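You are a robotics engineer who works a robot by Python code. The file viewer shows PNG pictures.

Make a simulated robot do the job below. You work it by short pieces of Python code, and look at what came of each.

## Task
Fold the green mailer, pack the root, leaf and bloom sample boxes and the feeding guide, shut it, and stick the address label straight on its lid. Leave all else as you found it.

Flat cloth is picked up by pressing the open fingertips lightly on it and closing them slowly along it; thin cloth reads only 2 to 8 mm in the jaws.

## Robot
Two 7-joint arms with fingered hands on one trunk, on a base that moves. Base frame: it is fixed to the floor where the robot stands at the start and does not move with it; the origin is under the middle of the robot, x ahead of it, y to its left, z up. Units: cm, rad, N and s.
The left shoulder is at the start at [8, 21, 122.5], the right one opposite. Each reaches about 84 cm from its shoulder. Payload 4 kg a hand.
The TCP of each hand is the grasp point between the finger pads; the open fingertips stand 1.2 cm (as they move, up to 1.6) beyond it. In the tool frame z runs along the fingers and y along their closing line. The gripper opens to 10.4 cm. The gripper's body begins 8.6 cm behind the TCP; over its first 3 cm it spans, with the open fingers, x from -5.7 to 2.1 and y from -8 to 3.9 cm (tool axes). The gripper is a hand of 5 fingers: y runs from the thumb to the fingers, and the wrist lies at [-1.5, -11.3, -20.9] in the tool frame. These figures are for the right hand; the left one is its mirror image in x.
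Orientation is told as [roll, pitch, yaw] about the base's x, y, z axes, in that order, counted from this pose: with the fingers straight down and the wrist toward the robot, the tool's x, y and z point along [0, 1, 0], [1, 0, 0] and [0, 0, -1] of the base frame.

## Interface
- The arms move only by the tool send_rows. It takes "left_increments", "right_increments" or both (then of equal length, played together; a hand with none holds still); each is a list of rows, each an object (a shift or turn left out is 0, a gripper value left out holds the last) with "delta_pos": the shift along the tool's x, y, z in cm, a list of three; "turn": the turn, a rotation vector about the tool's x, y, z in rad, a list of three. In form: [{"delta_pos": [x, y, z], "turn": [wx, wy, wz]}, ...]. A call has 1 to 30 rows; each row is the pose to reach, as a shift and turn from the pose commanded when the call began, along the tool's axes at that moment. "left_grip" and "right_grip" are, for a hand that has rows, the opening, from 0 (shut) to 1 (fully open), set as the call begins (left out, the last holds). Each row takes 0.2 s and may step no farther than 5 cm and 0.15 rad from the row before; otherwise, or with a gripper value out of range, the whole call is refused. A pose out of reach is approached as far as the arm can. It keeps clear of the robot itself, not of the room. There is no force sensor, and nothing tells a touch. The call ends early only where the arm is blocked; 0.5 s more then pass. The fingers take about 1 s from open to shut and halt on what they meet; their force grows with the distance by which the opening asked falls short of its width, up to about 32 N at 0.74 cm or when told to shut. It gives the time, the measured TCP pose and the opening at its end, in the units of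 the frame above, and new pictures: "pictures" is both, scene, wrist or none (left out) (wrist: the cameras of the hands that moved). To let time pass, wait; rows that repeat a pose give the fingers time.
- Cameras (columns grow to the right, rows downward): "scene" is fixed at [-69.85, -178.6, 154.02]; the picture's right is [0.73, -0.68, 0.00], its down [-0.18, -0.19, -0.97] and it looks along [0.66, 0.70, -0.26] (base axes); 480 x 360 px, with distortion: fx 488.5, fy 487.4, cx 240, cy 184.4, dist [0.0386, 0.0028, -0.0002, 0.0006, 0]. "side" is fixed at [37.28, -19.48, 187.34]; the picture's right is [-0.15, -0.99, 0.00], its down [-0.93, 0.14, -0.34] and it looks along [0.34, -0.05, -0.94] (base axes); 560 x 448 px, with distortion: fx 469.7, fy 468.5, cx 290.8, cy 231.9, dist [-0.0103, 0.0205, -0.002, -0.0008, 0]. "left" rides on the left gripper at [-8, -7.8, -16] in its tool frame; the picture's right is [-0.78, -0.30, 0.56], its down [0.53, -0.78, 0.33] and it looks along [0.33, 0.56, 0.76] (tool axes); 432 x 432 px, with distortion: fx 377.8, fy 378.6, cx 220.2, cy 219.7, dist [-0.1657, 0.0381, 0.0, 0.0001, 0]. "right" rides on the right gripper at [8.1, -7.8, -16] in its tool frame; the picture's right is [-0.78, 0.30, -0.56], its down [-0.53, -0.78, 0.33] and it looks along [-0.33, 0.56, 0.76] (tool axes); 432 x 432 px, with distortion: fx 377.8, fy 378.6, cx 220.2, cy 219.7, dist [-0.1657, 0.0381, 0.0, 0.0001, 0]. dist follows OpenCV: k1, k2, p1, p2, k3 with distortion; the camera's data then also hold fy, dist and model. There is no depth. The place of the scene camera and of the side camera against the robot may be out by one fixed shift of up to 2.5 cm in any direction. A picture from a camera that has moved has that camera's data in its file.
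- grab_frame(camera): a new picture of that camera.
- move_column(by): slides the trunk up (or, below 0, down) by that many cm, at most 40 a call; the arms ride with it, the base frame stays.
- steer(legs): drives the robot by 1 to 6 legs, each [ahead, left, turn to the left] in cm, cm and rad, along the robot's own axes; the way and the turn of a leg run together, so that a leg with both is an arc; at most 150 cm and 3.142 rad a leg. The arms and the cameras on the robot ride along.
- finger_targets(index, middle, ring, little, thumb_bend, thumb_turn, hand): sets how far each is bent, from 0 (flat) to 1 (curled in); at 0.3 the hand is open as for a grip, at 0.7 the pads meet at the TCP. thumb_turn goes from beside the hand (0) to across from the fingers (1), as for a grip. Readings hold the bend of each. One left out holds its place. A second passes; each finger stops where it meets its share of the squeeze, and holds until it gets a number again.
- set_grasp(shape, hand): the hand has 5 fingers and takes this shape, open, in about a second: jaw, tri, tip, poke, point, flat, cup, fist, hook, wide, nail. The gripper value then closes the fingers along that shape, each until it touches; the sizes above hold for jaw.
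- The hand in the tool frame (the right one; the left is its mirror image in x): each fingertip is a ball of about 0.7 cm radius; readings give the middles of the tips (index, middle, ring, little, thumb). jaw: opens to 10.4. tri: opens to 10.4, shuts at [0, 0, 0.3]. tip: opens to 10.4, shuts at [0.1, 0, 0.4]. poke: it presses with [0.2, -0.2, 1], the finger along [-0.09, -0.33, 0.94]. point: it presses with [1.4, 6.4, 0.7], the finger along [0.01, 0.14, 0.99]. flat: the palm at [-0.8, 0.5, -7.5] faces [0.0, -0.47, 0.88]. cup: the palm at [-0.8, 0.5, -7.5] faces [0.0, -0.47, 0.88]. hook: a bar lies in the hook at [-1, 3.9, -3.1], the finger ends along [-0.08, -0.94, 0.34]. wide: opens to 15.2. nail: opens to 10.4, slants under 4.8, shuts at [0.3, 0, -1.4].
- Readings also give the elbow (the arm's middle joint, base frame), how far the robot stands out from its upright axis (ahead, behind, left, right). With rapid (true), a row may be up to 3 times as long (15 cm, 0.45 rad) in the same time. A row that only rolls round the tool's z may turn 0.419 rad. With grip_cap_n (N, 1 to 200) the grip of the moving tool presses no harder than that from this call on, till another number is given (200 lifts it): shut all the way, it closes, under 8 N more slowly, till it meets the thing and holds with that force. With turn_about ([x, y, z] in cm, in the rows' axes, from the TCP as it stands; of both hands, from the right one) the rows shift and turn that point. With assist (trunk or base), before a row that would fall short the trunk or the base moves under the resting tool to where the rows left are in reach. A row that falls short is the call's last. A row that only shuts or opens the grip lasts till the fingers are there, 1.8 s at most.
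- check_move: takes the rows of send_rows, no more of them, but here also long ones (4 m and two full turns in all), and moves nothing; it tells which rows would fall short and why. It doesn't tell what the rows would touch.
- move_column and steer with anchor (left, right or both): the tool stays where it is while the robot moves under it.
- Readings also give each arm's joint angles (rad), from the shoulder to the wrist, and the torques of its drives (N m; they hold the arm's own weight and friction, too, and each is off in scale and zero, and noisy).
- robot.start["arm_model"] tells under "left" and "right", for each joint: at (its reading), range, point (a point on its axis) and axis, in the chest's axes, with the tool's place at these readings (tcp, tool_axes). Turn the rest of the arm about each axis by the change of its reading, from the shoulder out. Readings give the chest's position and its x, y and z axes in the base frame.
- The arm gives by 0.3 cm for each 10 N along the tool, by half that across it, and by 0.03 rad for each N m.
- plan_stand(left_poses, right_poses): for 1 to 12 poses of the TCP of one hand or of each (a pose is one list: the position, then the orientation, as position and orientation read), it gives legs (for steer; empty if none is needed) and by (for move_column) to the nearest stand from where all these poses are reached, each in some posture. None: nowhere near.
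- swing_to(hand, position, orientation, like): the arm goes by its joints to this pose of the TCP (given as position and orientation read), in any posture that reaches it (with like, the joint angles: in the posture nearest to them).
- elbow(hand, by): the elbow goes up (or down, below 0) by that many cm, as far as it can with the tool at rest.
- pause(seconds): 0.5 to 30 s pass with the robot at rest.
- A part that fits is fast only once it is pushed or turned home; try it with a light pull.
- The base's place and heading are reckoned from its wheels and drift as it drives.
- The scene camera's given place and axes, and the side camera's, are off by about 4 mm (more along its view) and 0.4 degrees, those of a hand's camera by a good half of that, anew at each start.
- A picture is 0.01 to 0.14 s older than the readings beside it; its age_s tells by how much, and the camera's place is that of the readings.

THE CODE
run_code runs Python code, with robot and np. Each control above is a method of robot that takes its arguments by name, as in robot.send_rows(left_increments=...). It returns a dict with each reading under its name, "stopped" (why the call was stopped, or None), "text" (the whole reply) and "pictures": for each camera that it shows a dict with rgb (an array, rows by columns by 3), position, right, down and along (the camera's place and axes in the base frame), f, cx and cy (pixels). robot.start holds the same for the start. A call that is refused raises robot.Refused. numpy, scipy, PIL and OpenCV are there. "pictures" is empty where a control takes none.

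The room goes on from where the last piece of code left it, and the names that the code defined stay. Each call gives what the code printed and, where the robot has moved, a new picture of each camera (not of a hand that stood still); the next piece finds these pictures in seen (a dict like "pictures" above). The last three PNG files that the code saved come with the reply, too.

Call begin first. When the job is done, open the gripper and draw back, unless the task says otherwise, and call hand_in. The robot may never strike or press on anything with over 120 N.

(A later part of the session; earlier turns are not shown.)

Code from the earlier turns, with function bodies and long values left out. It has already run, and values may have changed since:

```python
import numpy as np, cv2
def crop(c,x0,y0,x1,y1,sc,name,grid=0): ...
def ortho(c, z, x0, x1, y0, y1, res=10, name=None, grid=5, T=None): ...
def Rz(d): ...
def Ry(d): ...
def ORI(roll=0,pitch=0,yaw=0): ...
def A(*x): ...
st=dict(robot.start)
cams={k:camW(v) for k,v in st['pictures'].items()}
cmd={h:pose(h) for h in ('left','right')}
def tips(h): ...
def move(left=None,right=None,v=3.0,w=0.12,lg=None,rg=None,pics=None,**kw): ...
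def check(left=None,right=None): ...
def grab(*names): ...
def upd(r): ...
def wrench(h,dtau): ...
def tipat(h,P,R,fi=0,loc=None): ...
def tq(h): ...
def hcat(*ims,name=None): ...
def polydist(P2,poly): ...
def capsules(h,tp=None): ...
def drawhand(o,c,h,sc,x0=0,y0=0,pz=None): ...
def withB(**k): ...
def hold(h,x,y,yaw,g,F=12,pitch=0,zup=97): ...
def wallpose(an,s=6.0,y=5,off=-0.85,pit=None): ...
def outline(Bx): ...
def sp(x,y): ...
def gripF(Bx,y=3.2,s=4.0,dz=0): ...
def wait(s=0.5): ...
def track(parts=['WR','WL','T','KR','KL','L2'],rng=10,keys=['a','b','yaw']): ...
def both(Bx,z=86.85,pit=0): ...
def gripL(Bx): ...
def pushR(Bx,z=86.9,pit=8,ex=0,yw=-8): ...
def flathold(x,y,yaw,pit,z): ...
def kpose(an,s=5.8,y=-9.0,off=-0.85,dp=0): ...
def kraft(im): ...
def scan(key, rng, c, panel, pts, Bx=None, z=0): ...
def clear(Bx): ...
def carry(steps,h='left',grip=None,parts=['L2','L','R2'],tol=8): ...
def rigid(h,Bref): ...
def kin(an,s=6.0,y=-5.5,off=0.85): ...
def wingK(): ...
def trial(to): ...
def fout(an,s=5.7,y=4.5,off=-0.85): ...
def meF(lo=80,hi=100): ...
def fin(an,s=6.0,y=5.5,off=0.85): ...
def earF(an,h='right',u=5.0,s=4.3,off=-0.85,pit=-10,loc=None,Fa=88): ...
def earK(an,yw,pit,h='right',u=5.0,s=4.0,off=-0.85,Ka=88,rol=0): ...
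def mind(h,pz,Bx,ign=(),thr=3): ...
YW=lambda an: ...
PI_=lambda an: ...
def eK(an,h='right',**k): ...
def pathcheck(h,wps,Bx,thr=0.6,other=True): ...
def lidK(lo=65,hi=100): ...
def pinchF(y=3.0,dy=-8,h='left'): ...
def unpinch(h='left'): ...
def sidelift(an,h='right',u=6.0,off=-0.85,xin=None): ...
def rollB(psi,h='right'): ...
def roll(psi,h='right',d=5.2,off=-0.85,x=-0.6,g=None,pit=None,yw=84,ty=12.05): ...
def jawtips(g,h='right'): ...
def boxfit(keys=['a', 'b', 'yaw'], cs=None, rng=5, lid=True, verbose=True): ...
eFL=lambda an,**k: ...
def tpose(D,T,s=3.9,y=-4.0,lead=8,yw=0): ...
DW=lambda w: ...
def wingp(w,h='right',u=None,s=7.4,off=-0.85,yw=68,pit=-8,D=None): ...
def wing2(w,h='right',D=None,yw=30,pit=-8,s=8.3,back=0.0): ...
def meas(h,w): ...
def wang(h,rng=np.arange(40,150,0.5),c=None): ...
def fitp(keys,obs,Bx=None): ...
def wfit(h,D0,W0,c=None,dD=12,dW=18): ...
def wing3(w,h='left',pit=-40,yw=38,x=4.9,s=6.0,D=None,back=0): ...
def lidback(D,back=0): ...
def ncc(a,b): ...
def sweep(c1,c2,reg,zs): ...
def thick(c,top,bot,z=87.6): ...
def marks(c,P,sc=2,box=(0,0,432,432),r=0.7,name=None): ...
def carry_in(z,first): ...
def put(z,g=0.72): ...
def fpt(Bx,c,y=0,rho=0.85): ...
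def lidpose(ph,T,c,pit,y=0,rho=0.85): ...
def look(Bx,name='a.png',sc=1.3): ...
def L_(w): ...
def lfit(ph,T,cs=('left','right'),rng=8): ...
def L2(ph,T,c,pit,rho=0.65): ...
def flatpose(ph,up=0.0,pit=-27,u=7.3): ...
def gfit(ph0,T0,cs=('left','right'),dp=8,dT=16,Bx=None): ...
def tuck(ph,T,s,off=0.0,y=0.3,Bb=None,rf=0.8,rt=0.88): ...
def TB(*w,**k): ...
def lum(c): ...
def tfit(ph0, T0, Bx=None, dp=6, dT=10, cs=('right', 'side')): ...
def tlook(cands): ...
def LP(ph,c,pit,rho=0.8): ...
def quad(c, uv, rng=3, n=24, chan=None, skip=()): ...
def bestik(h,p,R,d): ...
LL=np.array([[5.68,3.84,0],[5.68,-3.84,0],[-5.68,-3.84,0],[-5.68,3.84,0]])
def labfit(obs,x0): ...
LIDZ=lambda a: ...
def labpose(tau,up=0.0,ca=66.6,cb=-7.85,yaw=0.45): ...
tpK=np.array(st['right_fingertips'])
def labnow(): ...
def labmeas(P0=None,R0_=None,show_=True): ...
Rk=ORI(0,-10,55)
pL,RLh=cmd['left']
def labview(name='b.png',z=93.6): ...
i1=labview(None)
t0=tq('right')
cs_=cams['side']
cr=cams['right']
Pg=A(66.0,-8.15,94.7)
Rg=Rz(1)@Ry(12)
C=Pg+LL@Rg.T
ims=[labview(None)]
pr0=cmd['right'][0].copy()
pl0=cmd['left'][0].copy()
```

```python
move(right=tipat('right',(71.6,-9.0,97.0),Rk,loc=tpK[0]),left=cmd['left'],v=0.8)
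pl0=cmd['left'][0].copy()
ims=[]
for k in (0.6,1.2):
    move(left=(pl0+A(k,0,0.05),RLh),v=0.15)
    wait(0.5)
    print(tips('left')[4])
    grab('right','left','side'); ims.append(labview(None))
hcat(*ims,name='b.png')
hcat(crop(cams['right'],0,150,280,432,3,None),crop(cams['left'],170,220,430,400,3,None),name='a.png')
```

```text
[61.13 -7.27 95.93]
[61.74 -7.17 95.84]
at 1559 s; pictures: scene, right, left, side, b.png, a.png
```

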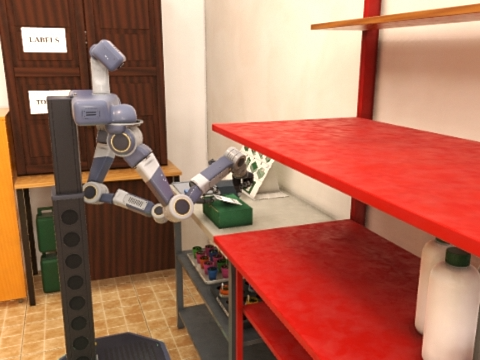

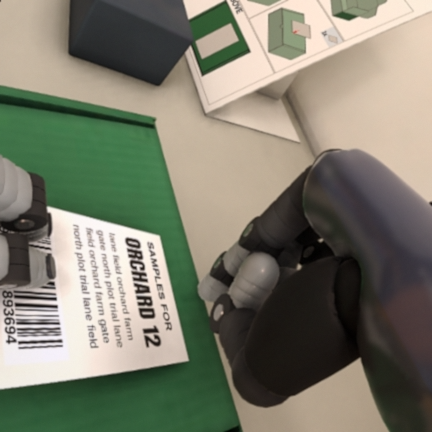

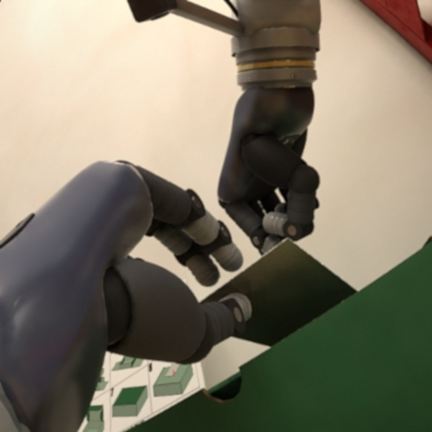

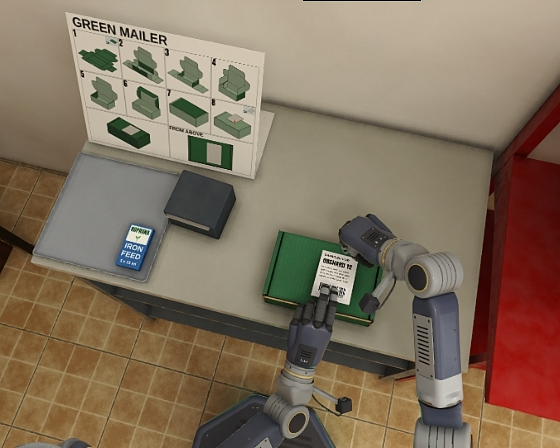

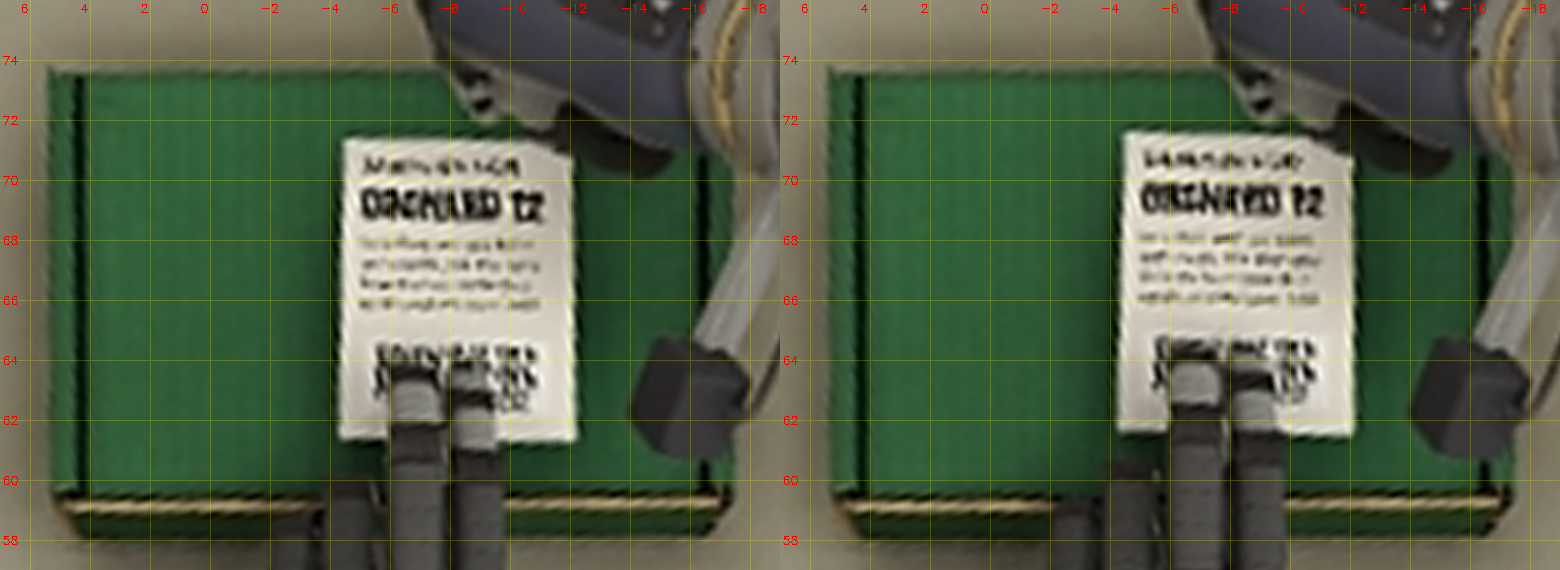

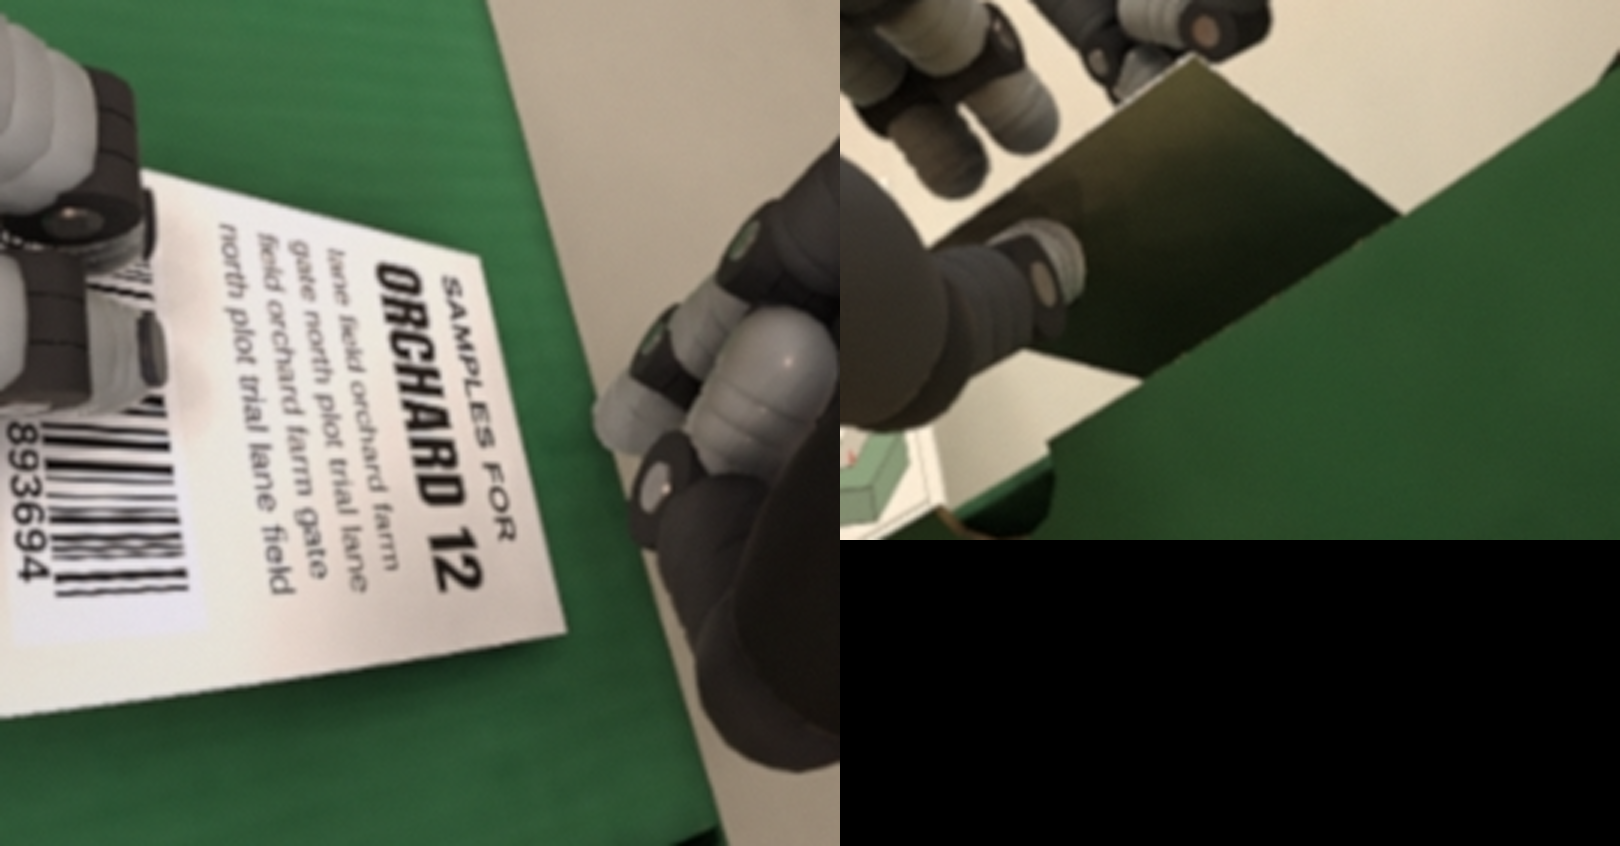

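```python
move(left=[cmd['left']]*1,lg=0.0,grip_cap_n=7)
wait(1.5)
print(st['left_shape'],st['left_bend'],st['left_finger_gap'],tips('left'))
move(right=tipat('right',(68,-17,99.5),Rk,loc=tpK[0]),left=cmd['left'],v=1.5)
wait(0.5)
grab('right','side','left')
Pl_,Rl_=labmeas(A(66.15,-8.25,95.2),Rz(-0.6)@Ry(17))
labview();
```

```text
tri [0.69, 0.7, 1.0, 1.0, 0.7, 1.0] 0.0 [[62.19 -8.08 97.24]
 [62.25 -6.52 97.28]
 [55.65 -4.63 97.83]
 [55.04 -3.45 97.88]
 [61.84 -7.18 96.14]]
label [66.23 -8.13 95.33  0.24 19.31 -0.34] res [ 0.   0.   0.  -0.1  0.   0.  -0.2  0.   0.2  0.2  0.1  0.  -0.2 -0.1]
[[ 71.62  -4.32  93.47]
 [ 71.56 -12.    93.44]
 [ 60.84 -11.93  97.19]
 [ 60.9   -4.25  97.22]]
at 1563 s; pictures: scene, right, left, side, a.png, b.png
```

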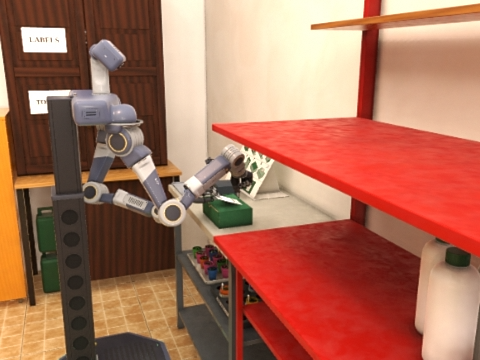

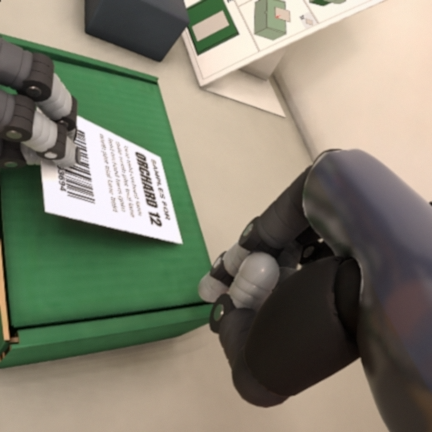

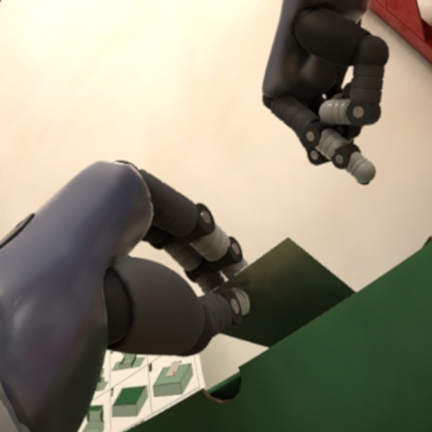

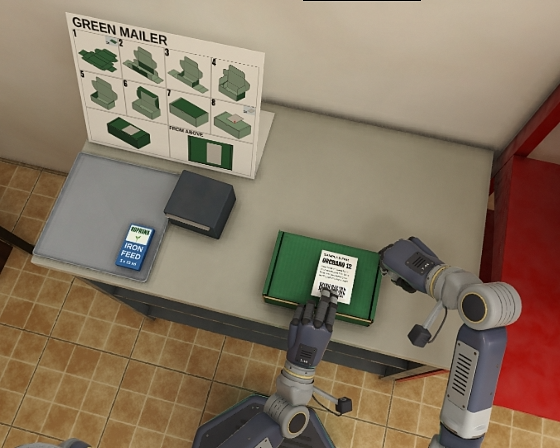

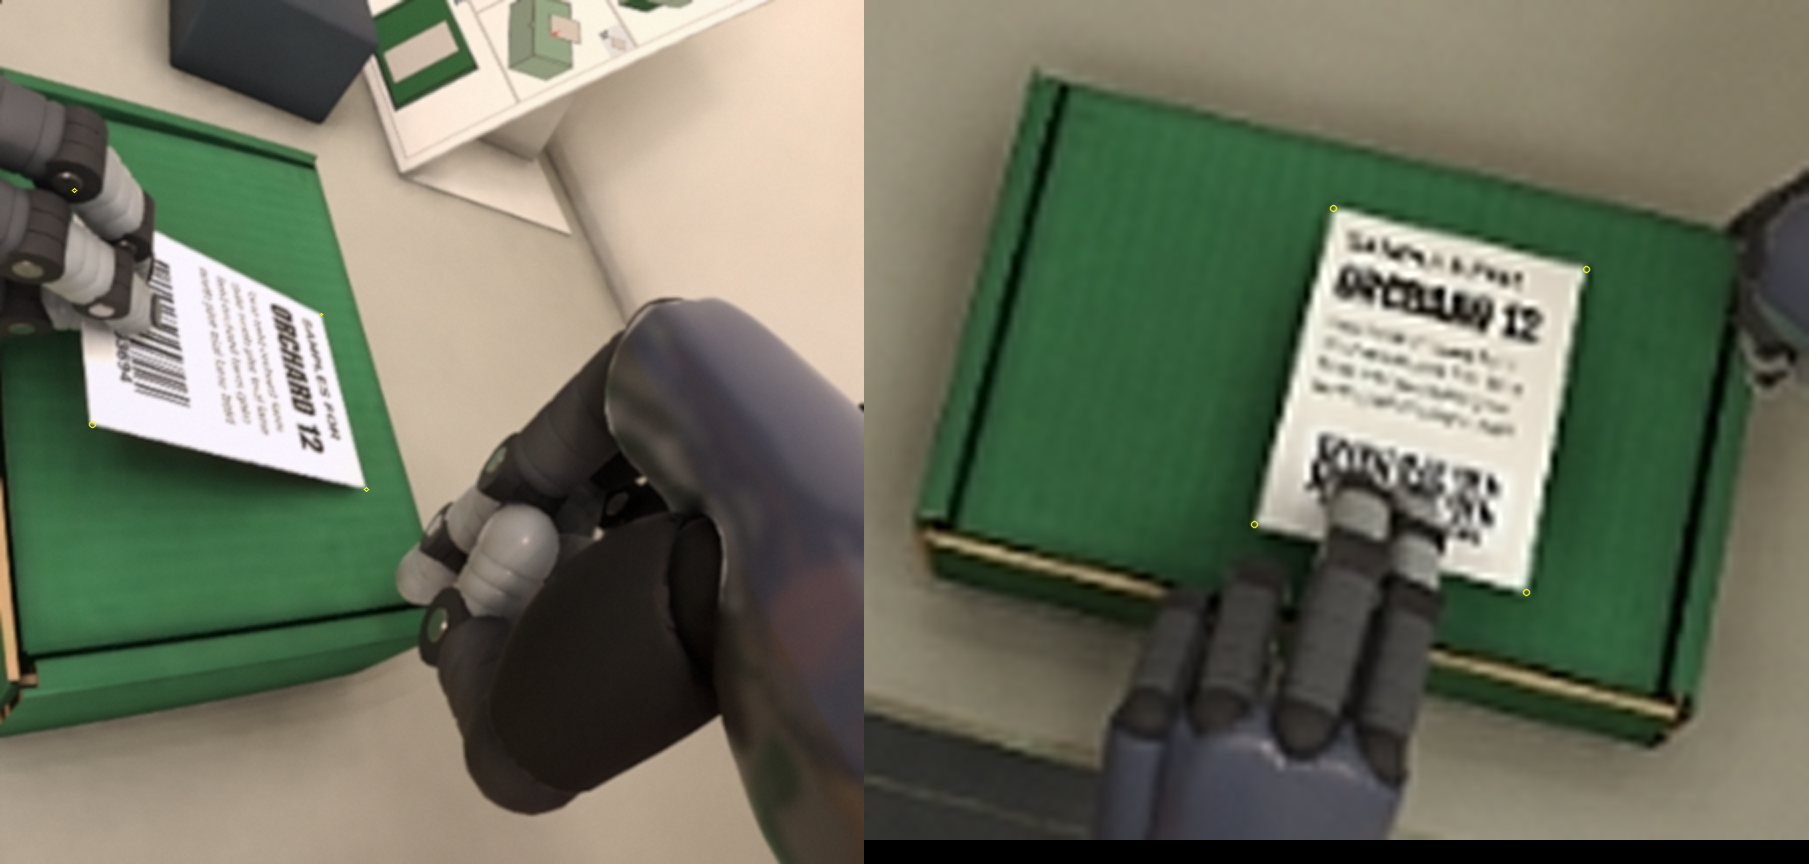

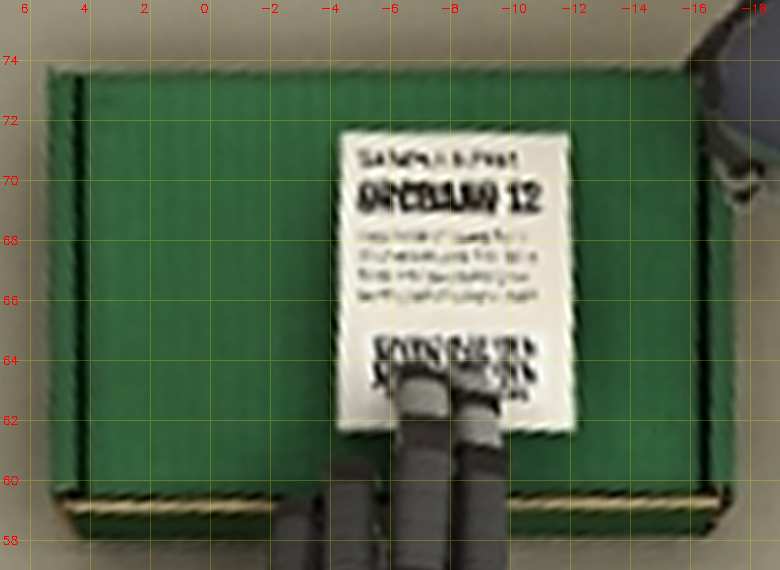

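```python
pl0,RL0=cmd['left']; print(pl0)
RL1=Rz(0.7)@RL0
move(left=[(pl0+A(0,0,0.6),RL0),(pl0+A(0.9,0.25,0.6),RL1),(pl0+A(0.9,0.25,0.12),RL1)],right=[cmd['right']]*3,v=0.25)
wait(0.5)
grab('right','side','left')
Pl_,Rl_=labmeas(Pl_+A(0.9,0.33,0.05),Rz(0.7)@Rl_)
labview(); print(tips('left'))
```

```text
[61.65 -7.39 96.66]
label [67.12 -7.9  95.38  0.06 19.3  -0.07] res [ 0.1 -0.  -0.  -0.   0.1  0.1 -0.1 -0.1  0.3  0.3 -0.1  0.2 -0.3  0.2]
[[ 72.49  -4.07  93.51]
 [ 72.48 -11.75  93.5 ]
 [ 61.76 -11.73  97.25]
 [ 61.77  -4.05  97.26]]
[[63.01 -8.1  97.34]
 [63.06 -6.54 97.38]
 [56.08 -4.63 98.11]
 [55.64 -3.5  98.2 ]
 [62.65 -7.21 96.24]]
at 1566 s; pictures: scene, left, side, a.png, b.png
```

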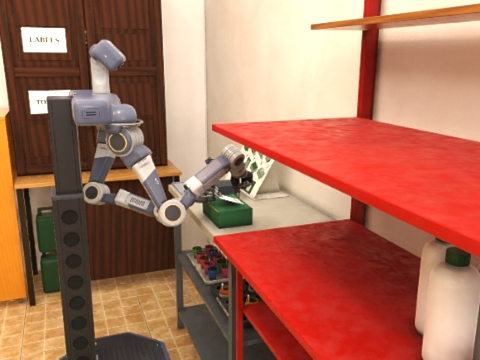

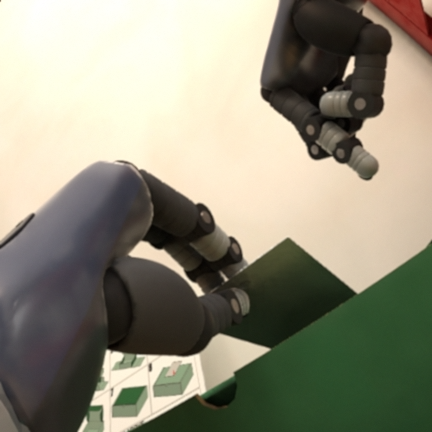

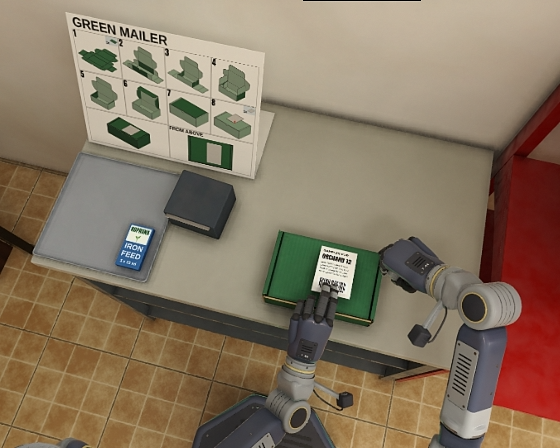

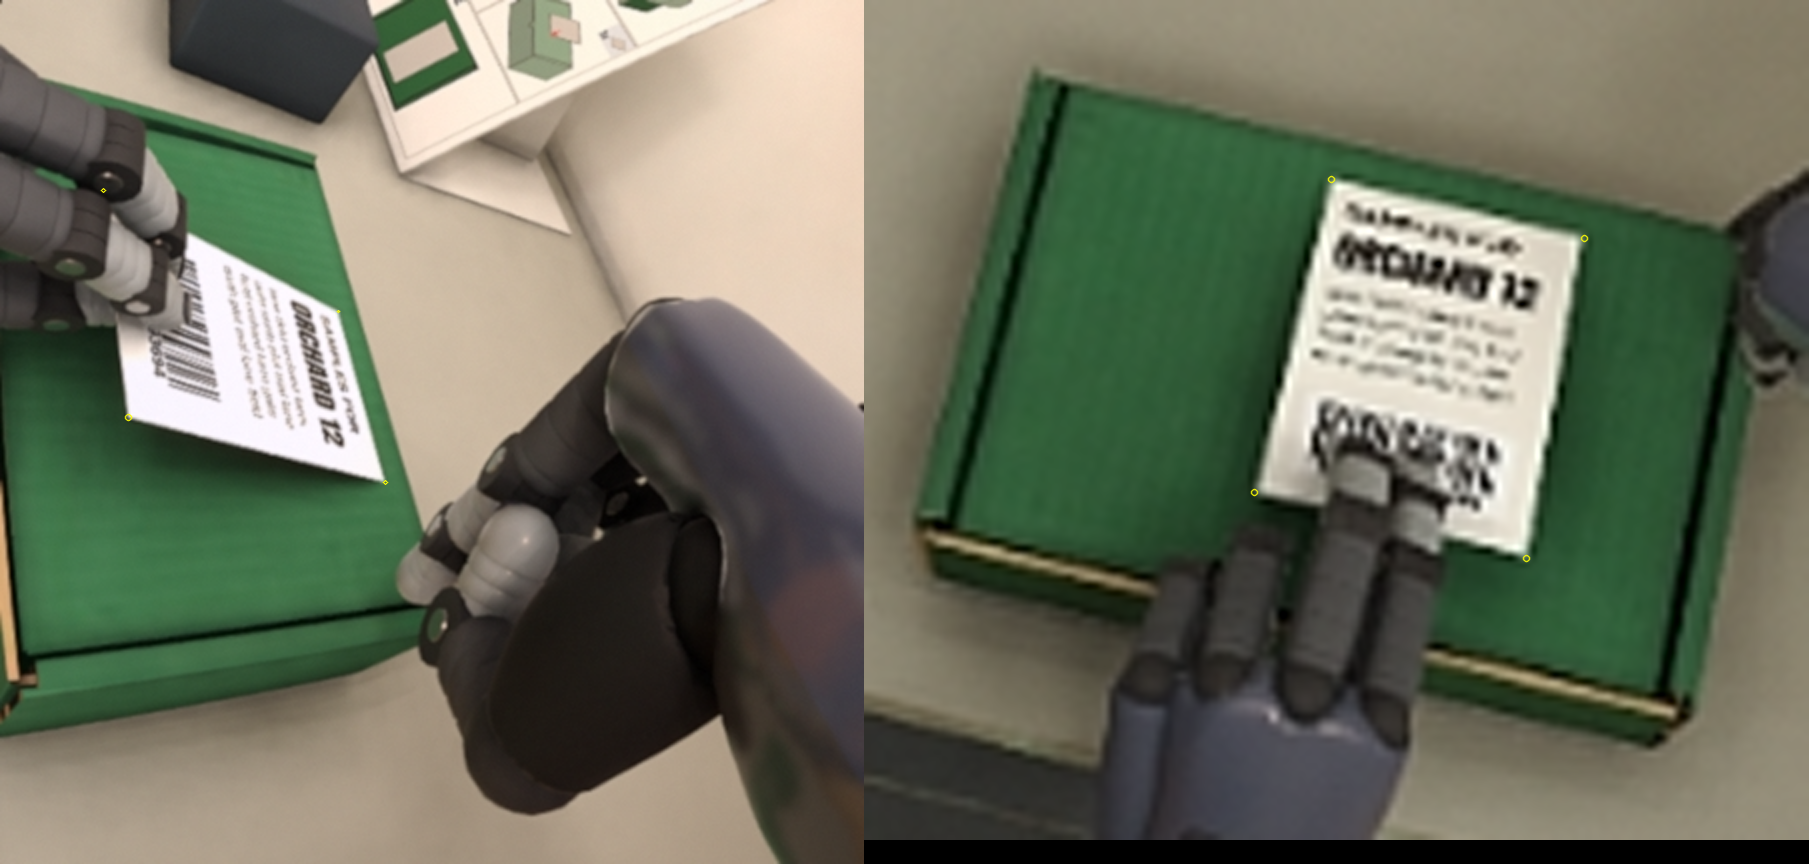

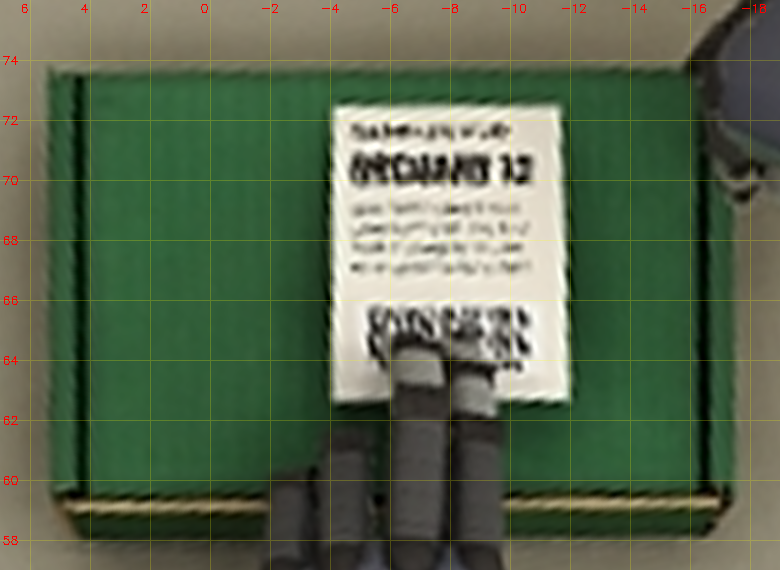

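```python
r=upd(robot.finger_targets(index=0.6,middle=0.6,hand='left'))
wait(1.5)
print(st['left_bend'],tips('left')[4])
grab('right','side','left')
Pl_,Rl_=labmeas(Pl_,Rl_)
pl0,RL0=cmd['left']
move(left=(pl0+A(-0.7,0,0),RL0),right=cmd['right'],v=0.35)
wait(0.5)
grab('right','side','left')
Pl_,Rl_=labmeas(Pl_,Rl_)
print(tips('left')[4])
```

```text
[0.6, 0.6, 1.0, 1.0, 0.71, 1.0] [62.69 -7.11 96.29]
label [67.15 -7.96 95.54 -0.   21.   -0.97] res [ 0.   0.1 -0.  -0.1  0.1  0.1 -0.1  0.   0.2  0.3  0.   0.1 -0.2 -0.1]
[[ 72.52  -4.21  93.5 ]
 [ 72.39 -11.89  93.5 ]
 [ 61.79 -11.71  97.57]
 [ 61.92  -4.03  97.57]]
label [67.13 -7.98 95.38  0.4  19.7  -0.65] res [ 0.4  0.1 -0.2 -0.   0.2 -0.  -0.3 -0.1  0.2  0.2  0.  -0.1 -0.4  0.9]
[[ 72.53  -4.2   93.49]
 [ 72.42 -11.88  93.44]
 [ 61.73 -11.76  97.27]
 [ 61.83  -4.08  97.32]]
[62.13 -6.99 96.41]
at 1570 s; pictures: scene, left, side, a.png
```

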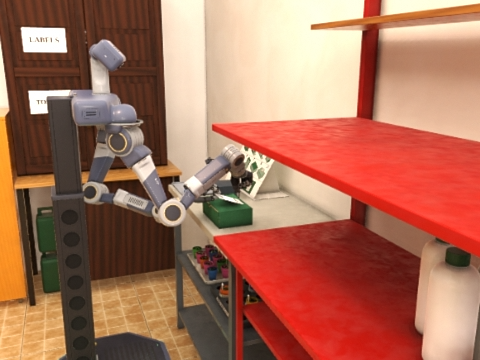

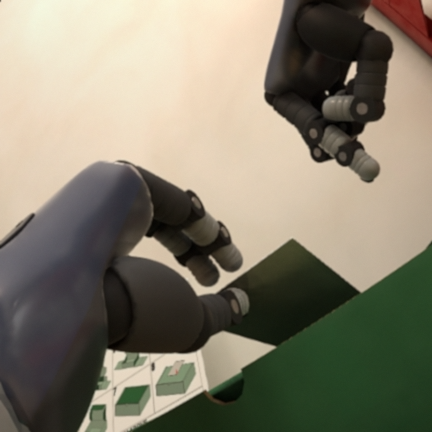

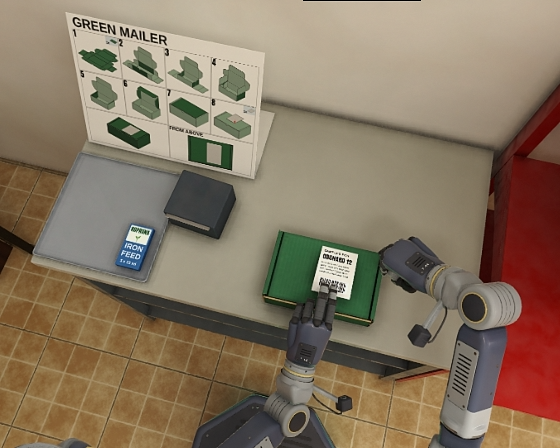

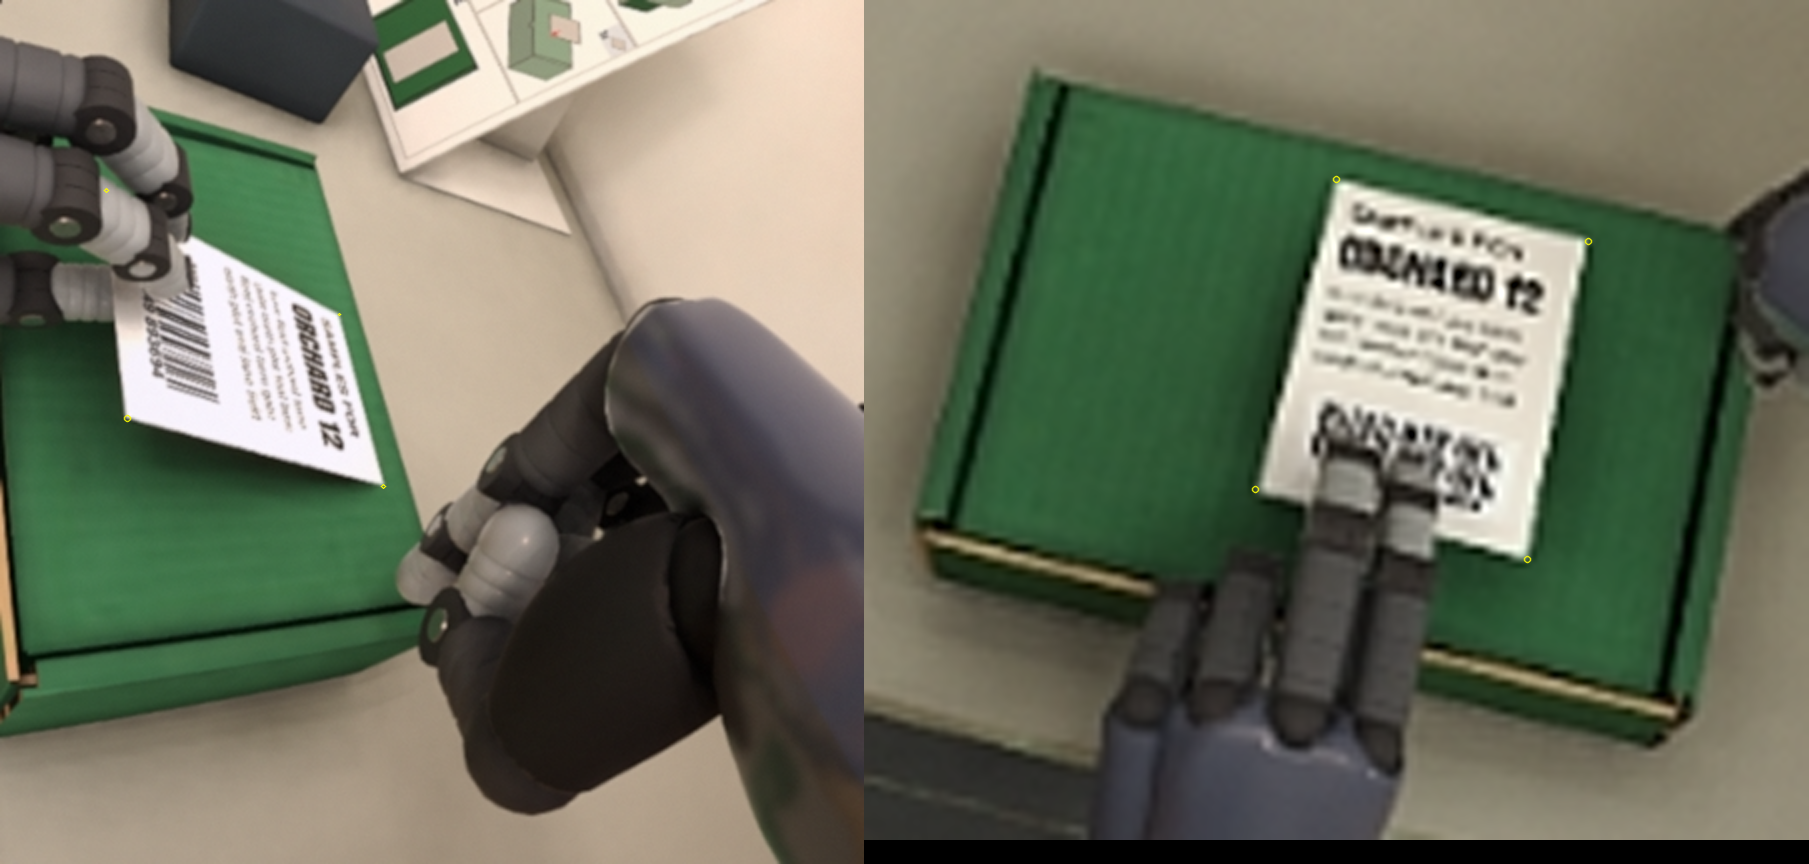

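```python
pl0,RL0=cmd['left']
move(left=(pl0+A(0,-0.4,-0.3),RL0),right=cmd['right'],v=0.15)
wait(0.5)
grab('right','side','left')
Pl_,Rl_=labmeas(Pl_,Rl_)
print(tips('left')[4])
# lid rear edge direction as seen by the right camera
o=ortho(cams['right'],93.6,58,76,-19,7,35,'b.png',grid=2)
```

```text
label [67.15 -8.15 95.21  0.07 17.99  0.85] res [ 0.1 -0.1 -0.1  0.2  0.2  0.  -0.1 -0.1  0.2  0.1 -0.1  0.1 -0.6  0.6]
[[ 72.5   -4.23  93.46]
 [ 72.61 -11.91  93.46]
 [ 61.81 -12.07  96.96]
 [ 61.69  -4.39  96.97]]
[62.14 -7.45 96.17]
at 1572 s; pictures: scene, left, side, a.png, b.png
```

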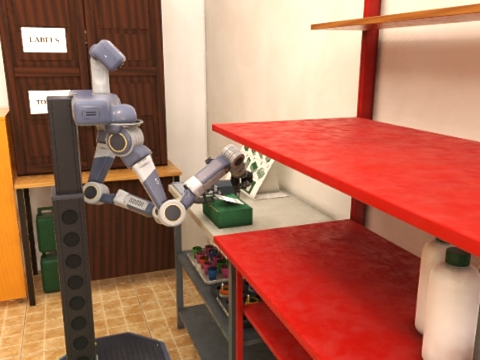

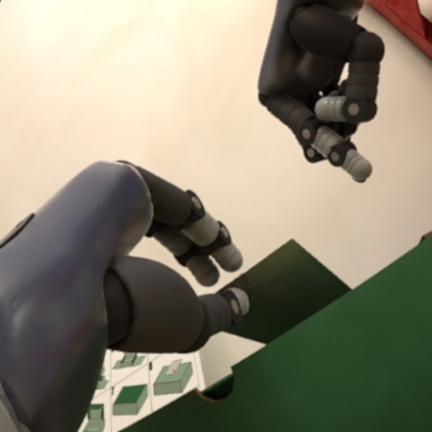

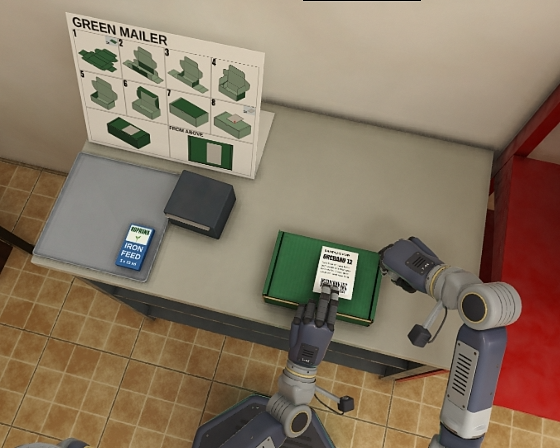

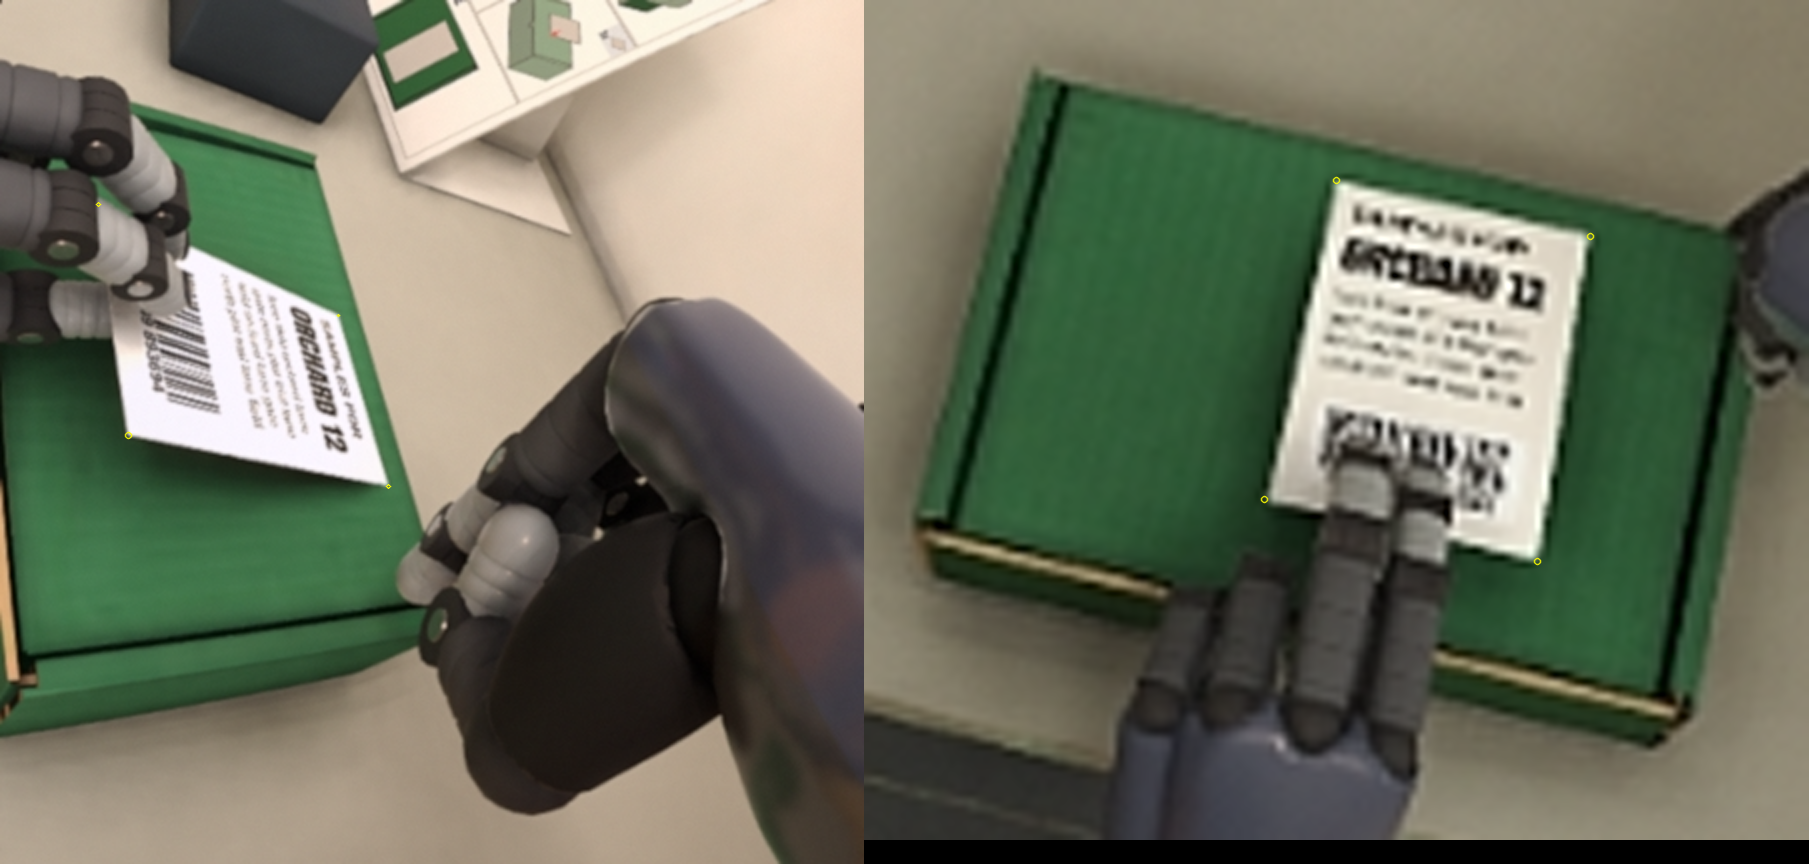

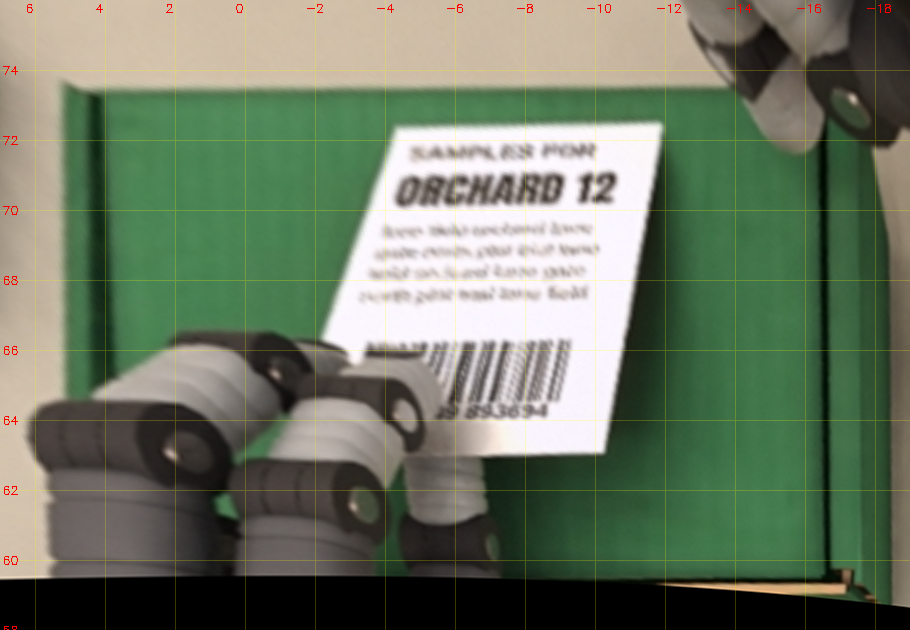

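```python
pl0,RL0=cmd['left']
move(left=[(pl0+A(-2.6,0.08,-0.2),RL0),(pl0+A(-5,0.08,0.6),RL0)],right=[cmd['right']]*2,v=0.45)
wait(0.8)
grab('right','side','left')
print(tips('left')[4])
hcat(labview(None,93.45),ortho(cams['right'],93.45,57,76,-19,7,30,None,grid=2),name='b.png')
```

```text
[57.09 -7.18 96.68]
at 1575 s; pictures: scene, left, side, b.png
```

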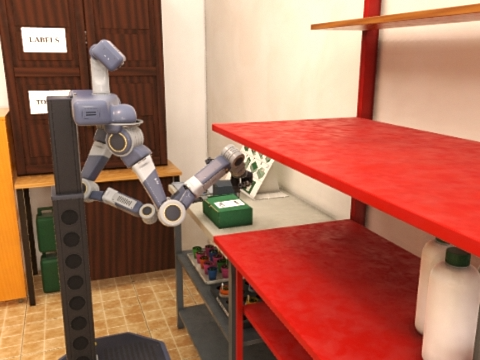

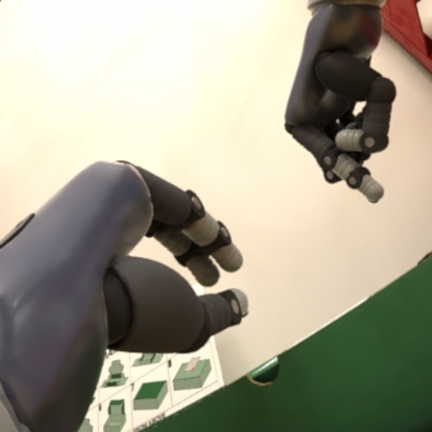

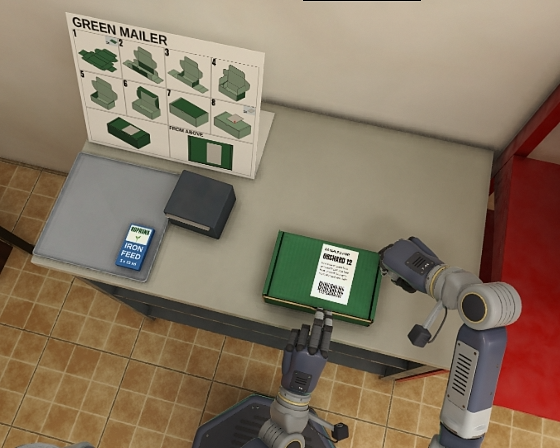

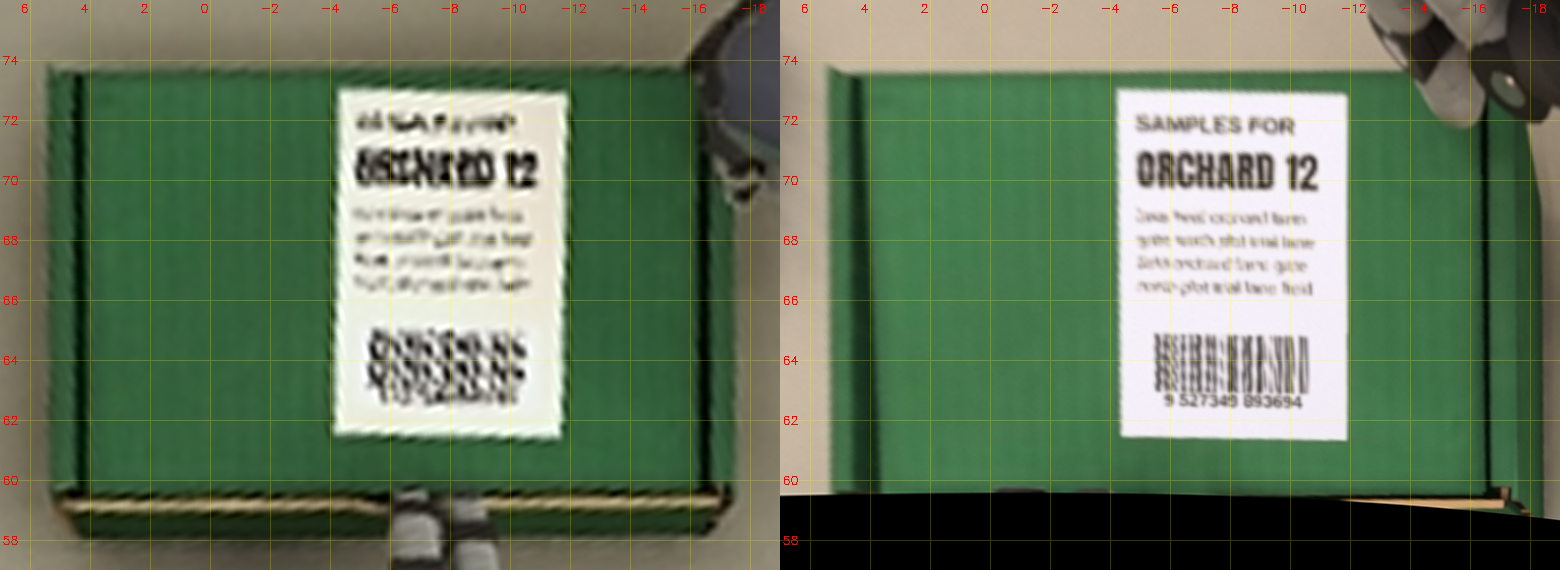

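```python
Pl_,Rl_=labmeas(A(67.15,-8.0,93.42),Rz(-1.2)@Ry(-2))
def lidyaw(c,z=93.62):
    o=ortho(c,z,71,76,-15,3,20,None,grid=0).astype(float)
    g=o[...,0]-o[...,1]*0.6
    xs=[];ys=[]
    for j in range(5,o.shape[1]-60,4):
        col=cv2.GaussianBlur(g[:,j:j+4].mean(1)[:,None],(0,0),1.5).ravel();d=-np.gradient(col);i=35+d[35:58].argmax()
        w=np.clip(d[i-3:i+4],0,None);xs.append(3-(j+1.5)/20);ys.append(76-(w@np.arange(i-3,i+4))/w.sum()/20)
    xs,ys=np.array(xs),np.array(ys);m=np.abs(ys-np.median(ys))<0.2;k=np.polyfit(xs[m],ys[m],1)
    return -np.degrees(np.arctan(k[0])),np.polyval(k,-6),m.sum()
print(lidyaw(cams['side']),lidyaw(cams['right']))
```

```text
label [67.22 -8.01 93.29  0.1  -2.32 -1.21] res [ 0.1  0.  -0.1 -0.1  0.2  0.1 -0.   0.2  0.3  0.4 -0.1  0.2 -0.4  0. ]
[[ 72.97  -4.29  93.53]
 [ 72.81 -11.96  93.52]
 [ 61.46 -11.72  93.06]
 [ 61.62  -4.05  93.07]]
(np.float64(0.4017383480883979), np.float64(73.67075158333384), np.int64(74)) (np.float64(0.25427509322103065), np.float64(73.47061768603795), np.int64(74))
at 1575 s; pictures: a.png
```

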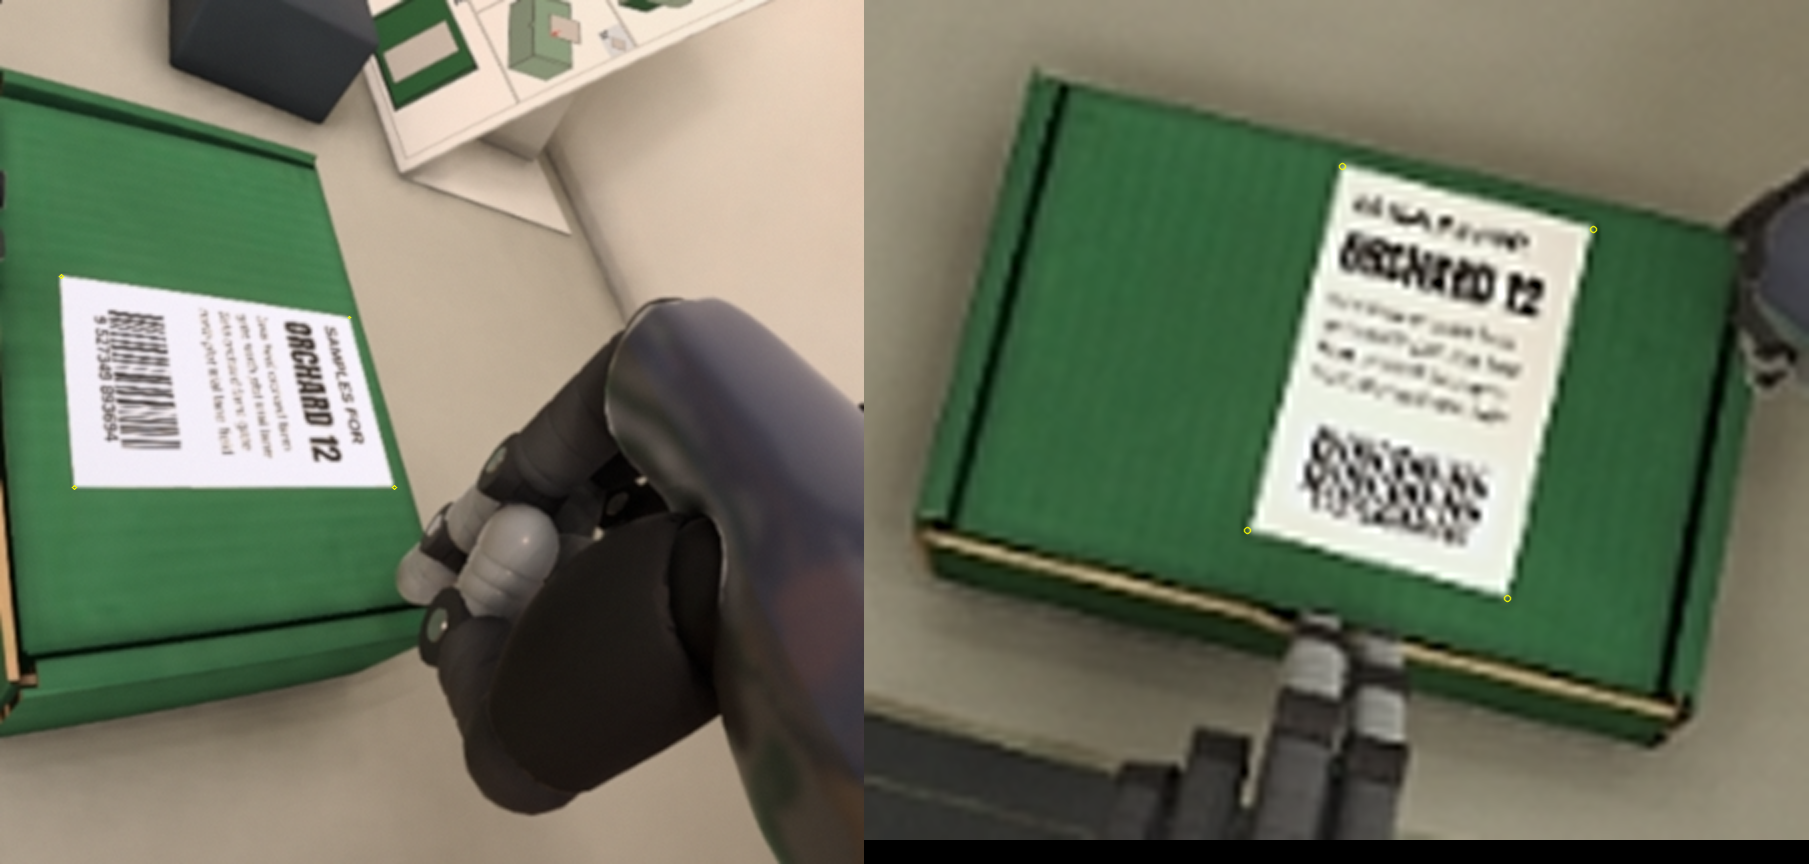

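```python
pl0,RL0=cmd['left']
wl=[(pl0+A(-1,0,6),RL0),(A(58,14,108),ORI(0,-60,-15))]
print(check(left=wl))
move(left=wl,right=[cmd['right']]*2,v=2)
w=[tipat('right',(67.2,-8.0,97.5),Rk,loc=tpK[0]),tipat('right',(67.2,-8.0,94.7),Rk,loc=tpK[0])]
move(right=w,v=1.2)
wait(0.5)
t0=tq('right')
for z in (94.4,94.2,94.05,93.95):
    move(right=tipat('right',(67.2,-8.0,z),Rk,loc=tpK[0]),v=0.2); wait(0.5)
    print(z,tips('right')[0],wrench('right',tq('right')-t0).round(1),st['right_fingertips'][0])
grab('right','side')
hcat(labview(None,93.35),ortho(cams['right'],93.35,57,76,-19,7,30,None,grid=2),name='b.png')
```

```text
every row is in reach
left fingertips at the last pose, as now bent (base frame): [[59.6, -10.7, 109.5], [60.7, -9.4, 109.5], [55.8, -3.8, 110.8], [56.1, -2.7, 111.0], [59.0, -9.4, 107.5]]
94.4 [67.01 -7.96 94.23] [-1.4  0.1  0.7] [0.26, 0.0, 0.28]
94.2 [67.01 -7.97 94.14] [-0.4 -0.1  0.1] [0.26, 0.0, 0.28]
94.05 [67.06 -8.14 94.02] [0.1 0.8 1.6] [0.25, -0.12, 0.2]
93.95 [67.03 -7.96 94.  ] [ 0.1 -0.1  3.7] [0.23, 0.0, 0.28]
at 1588 s; pictures: scene, right, left, side, b.png
```

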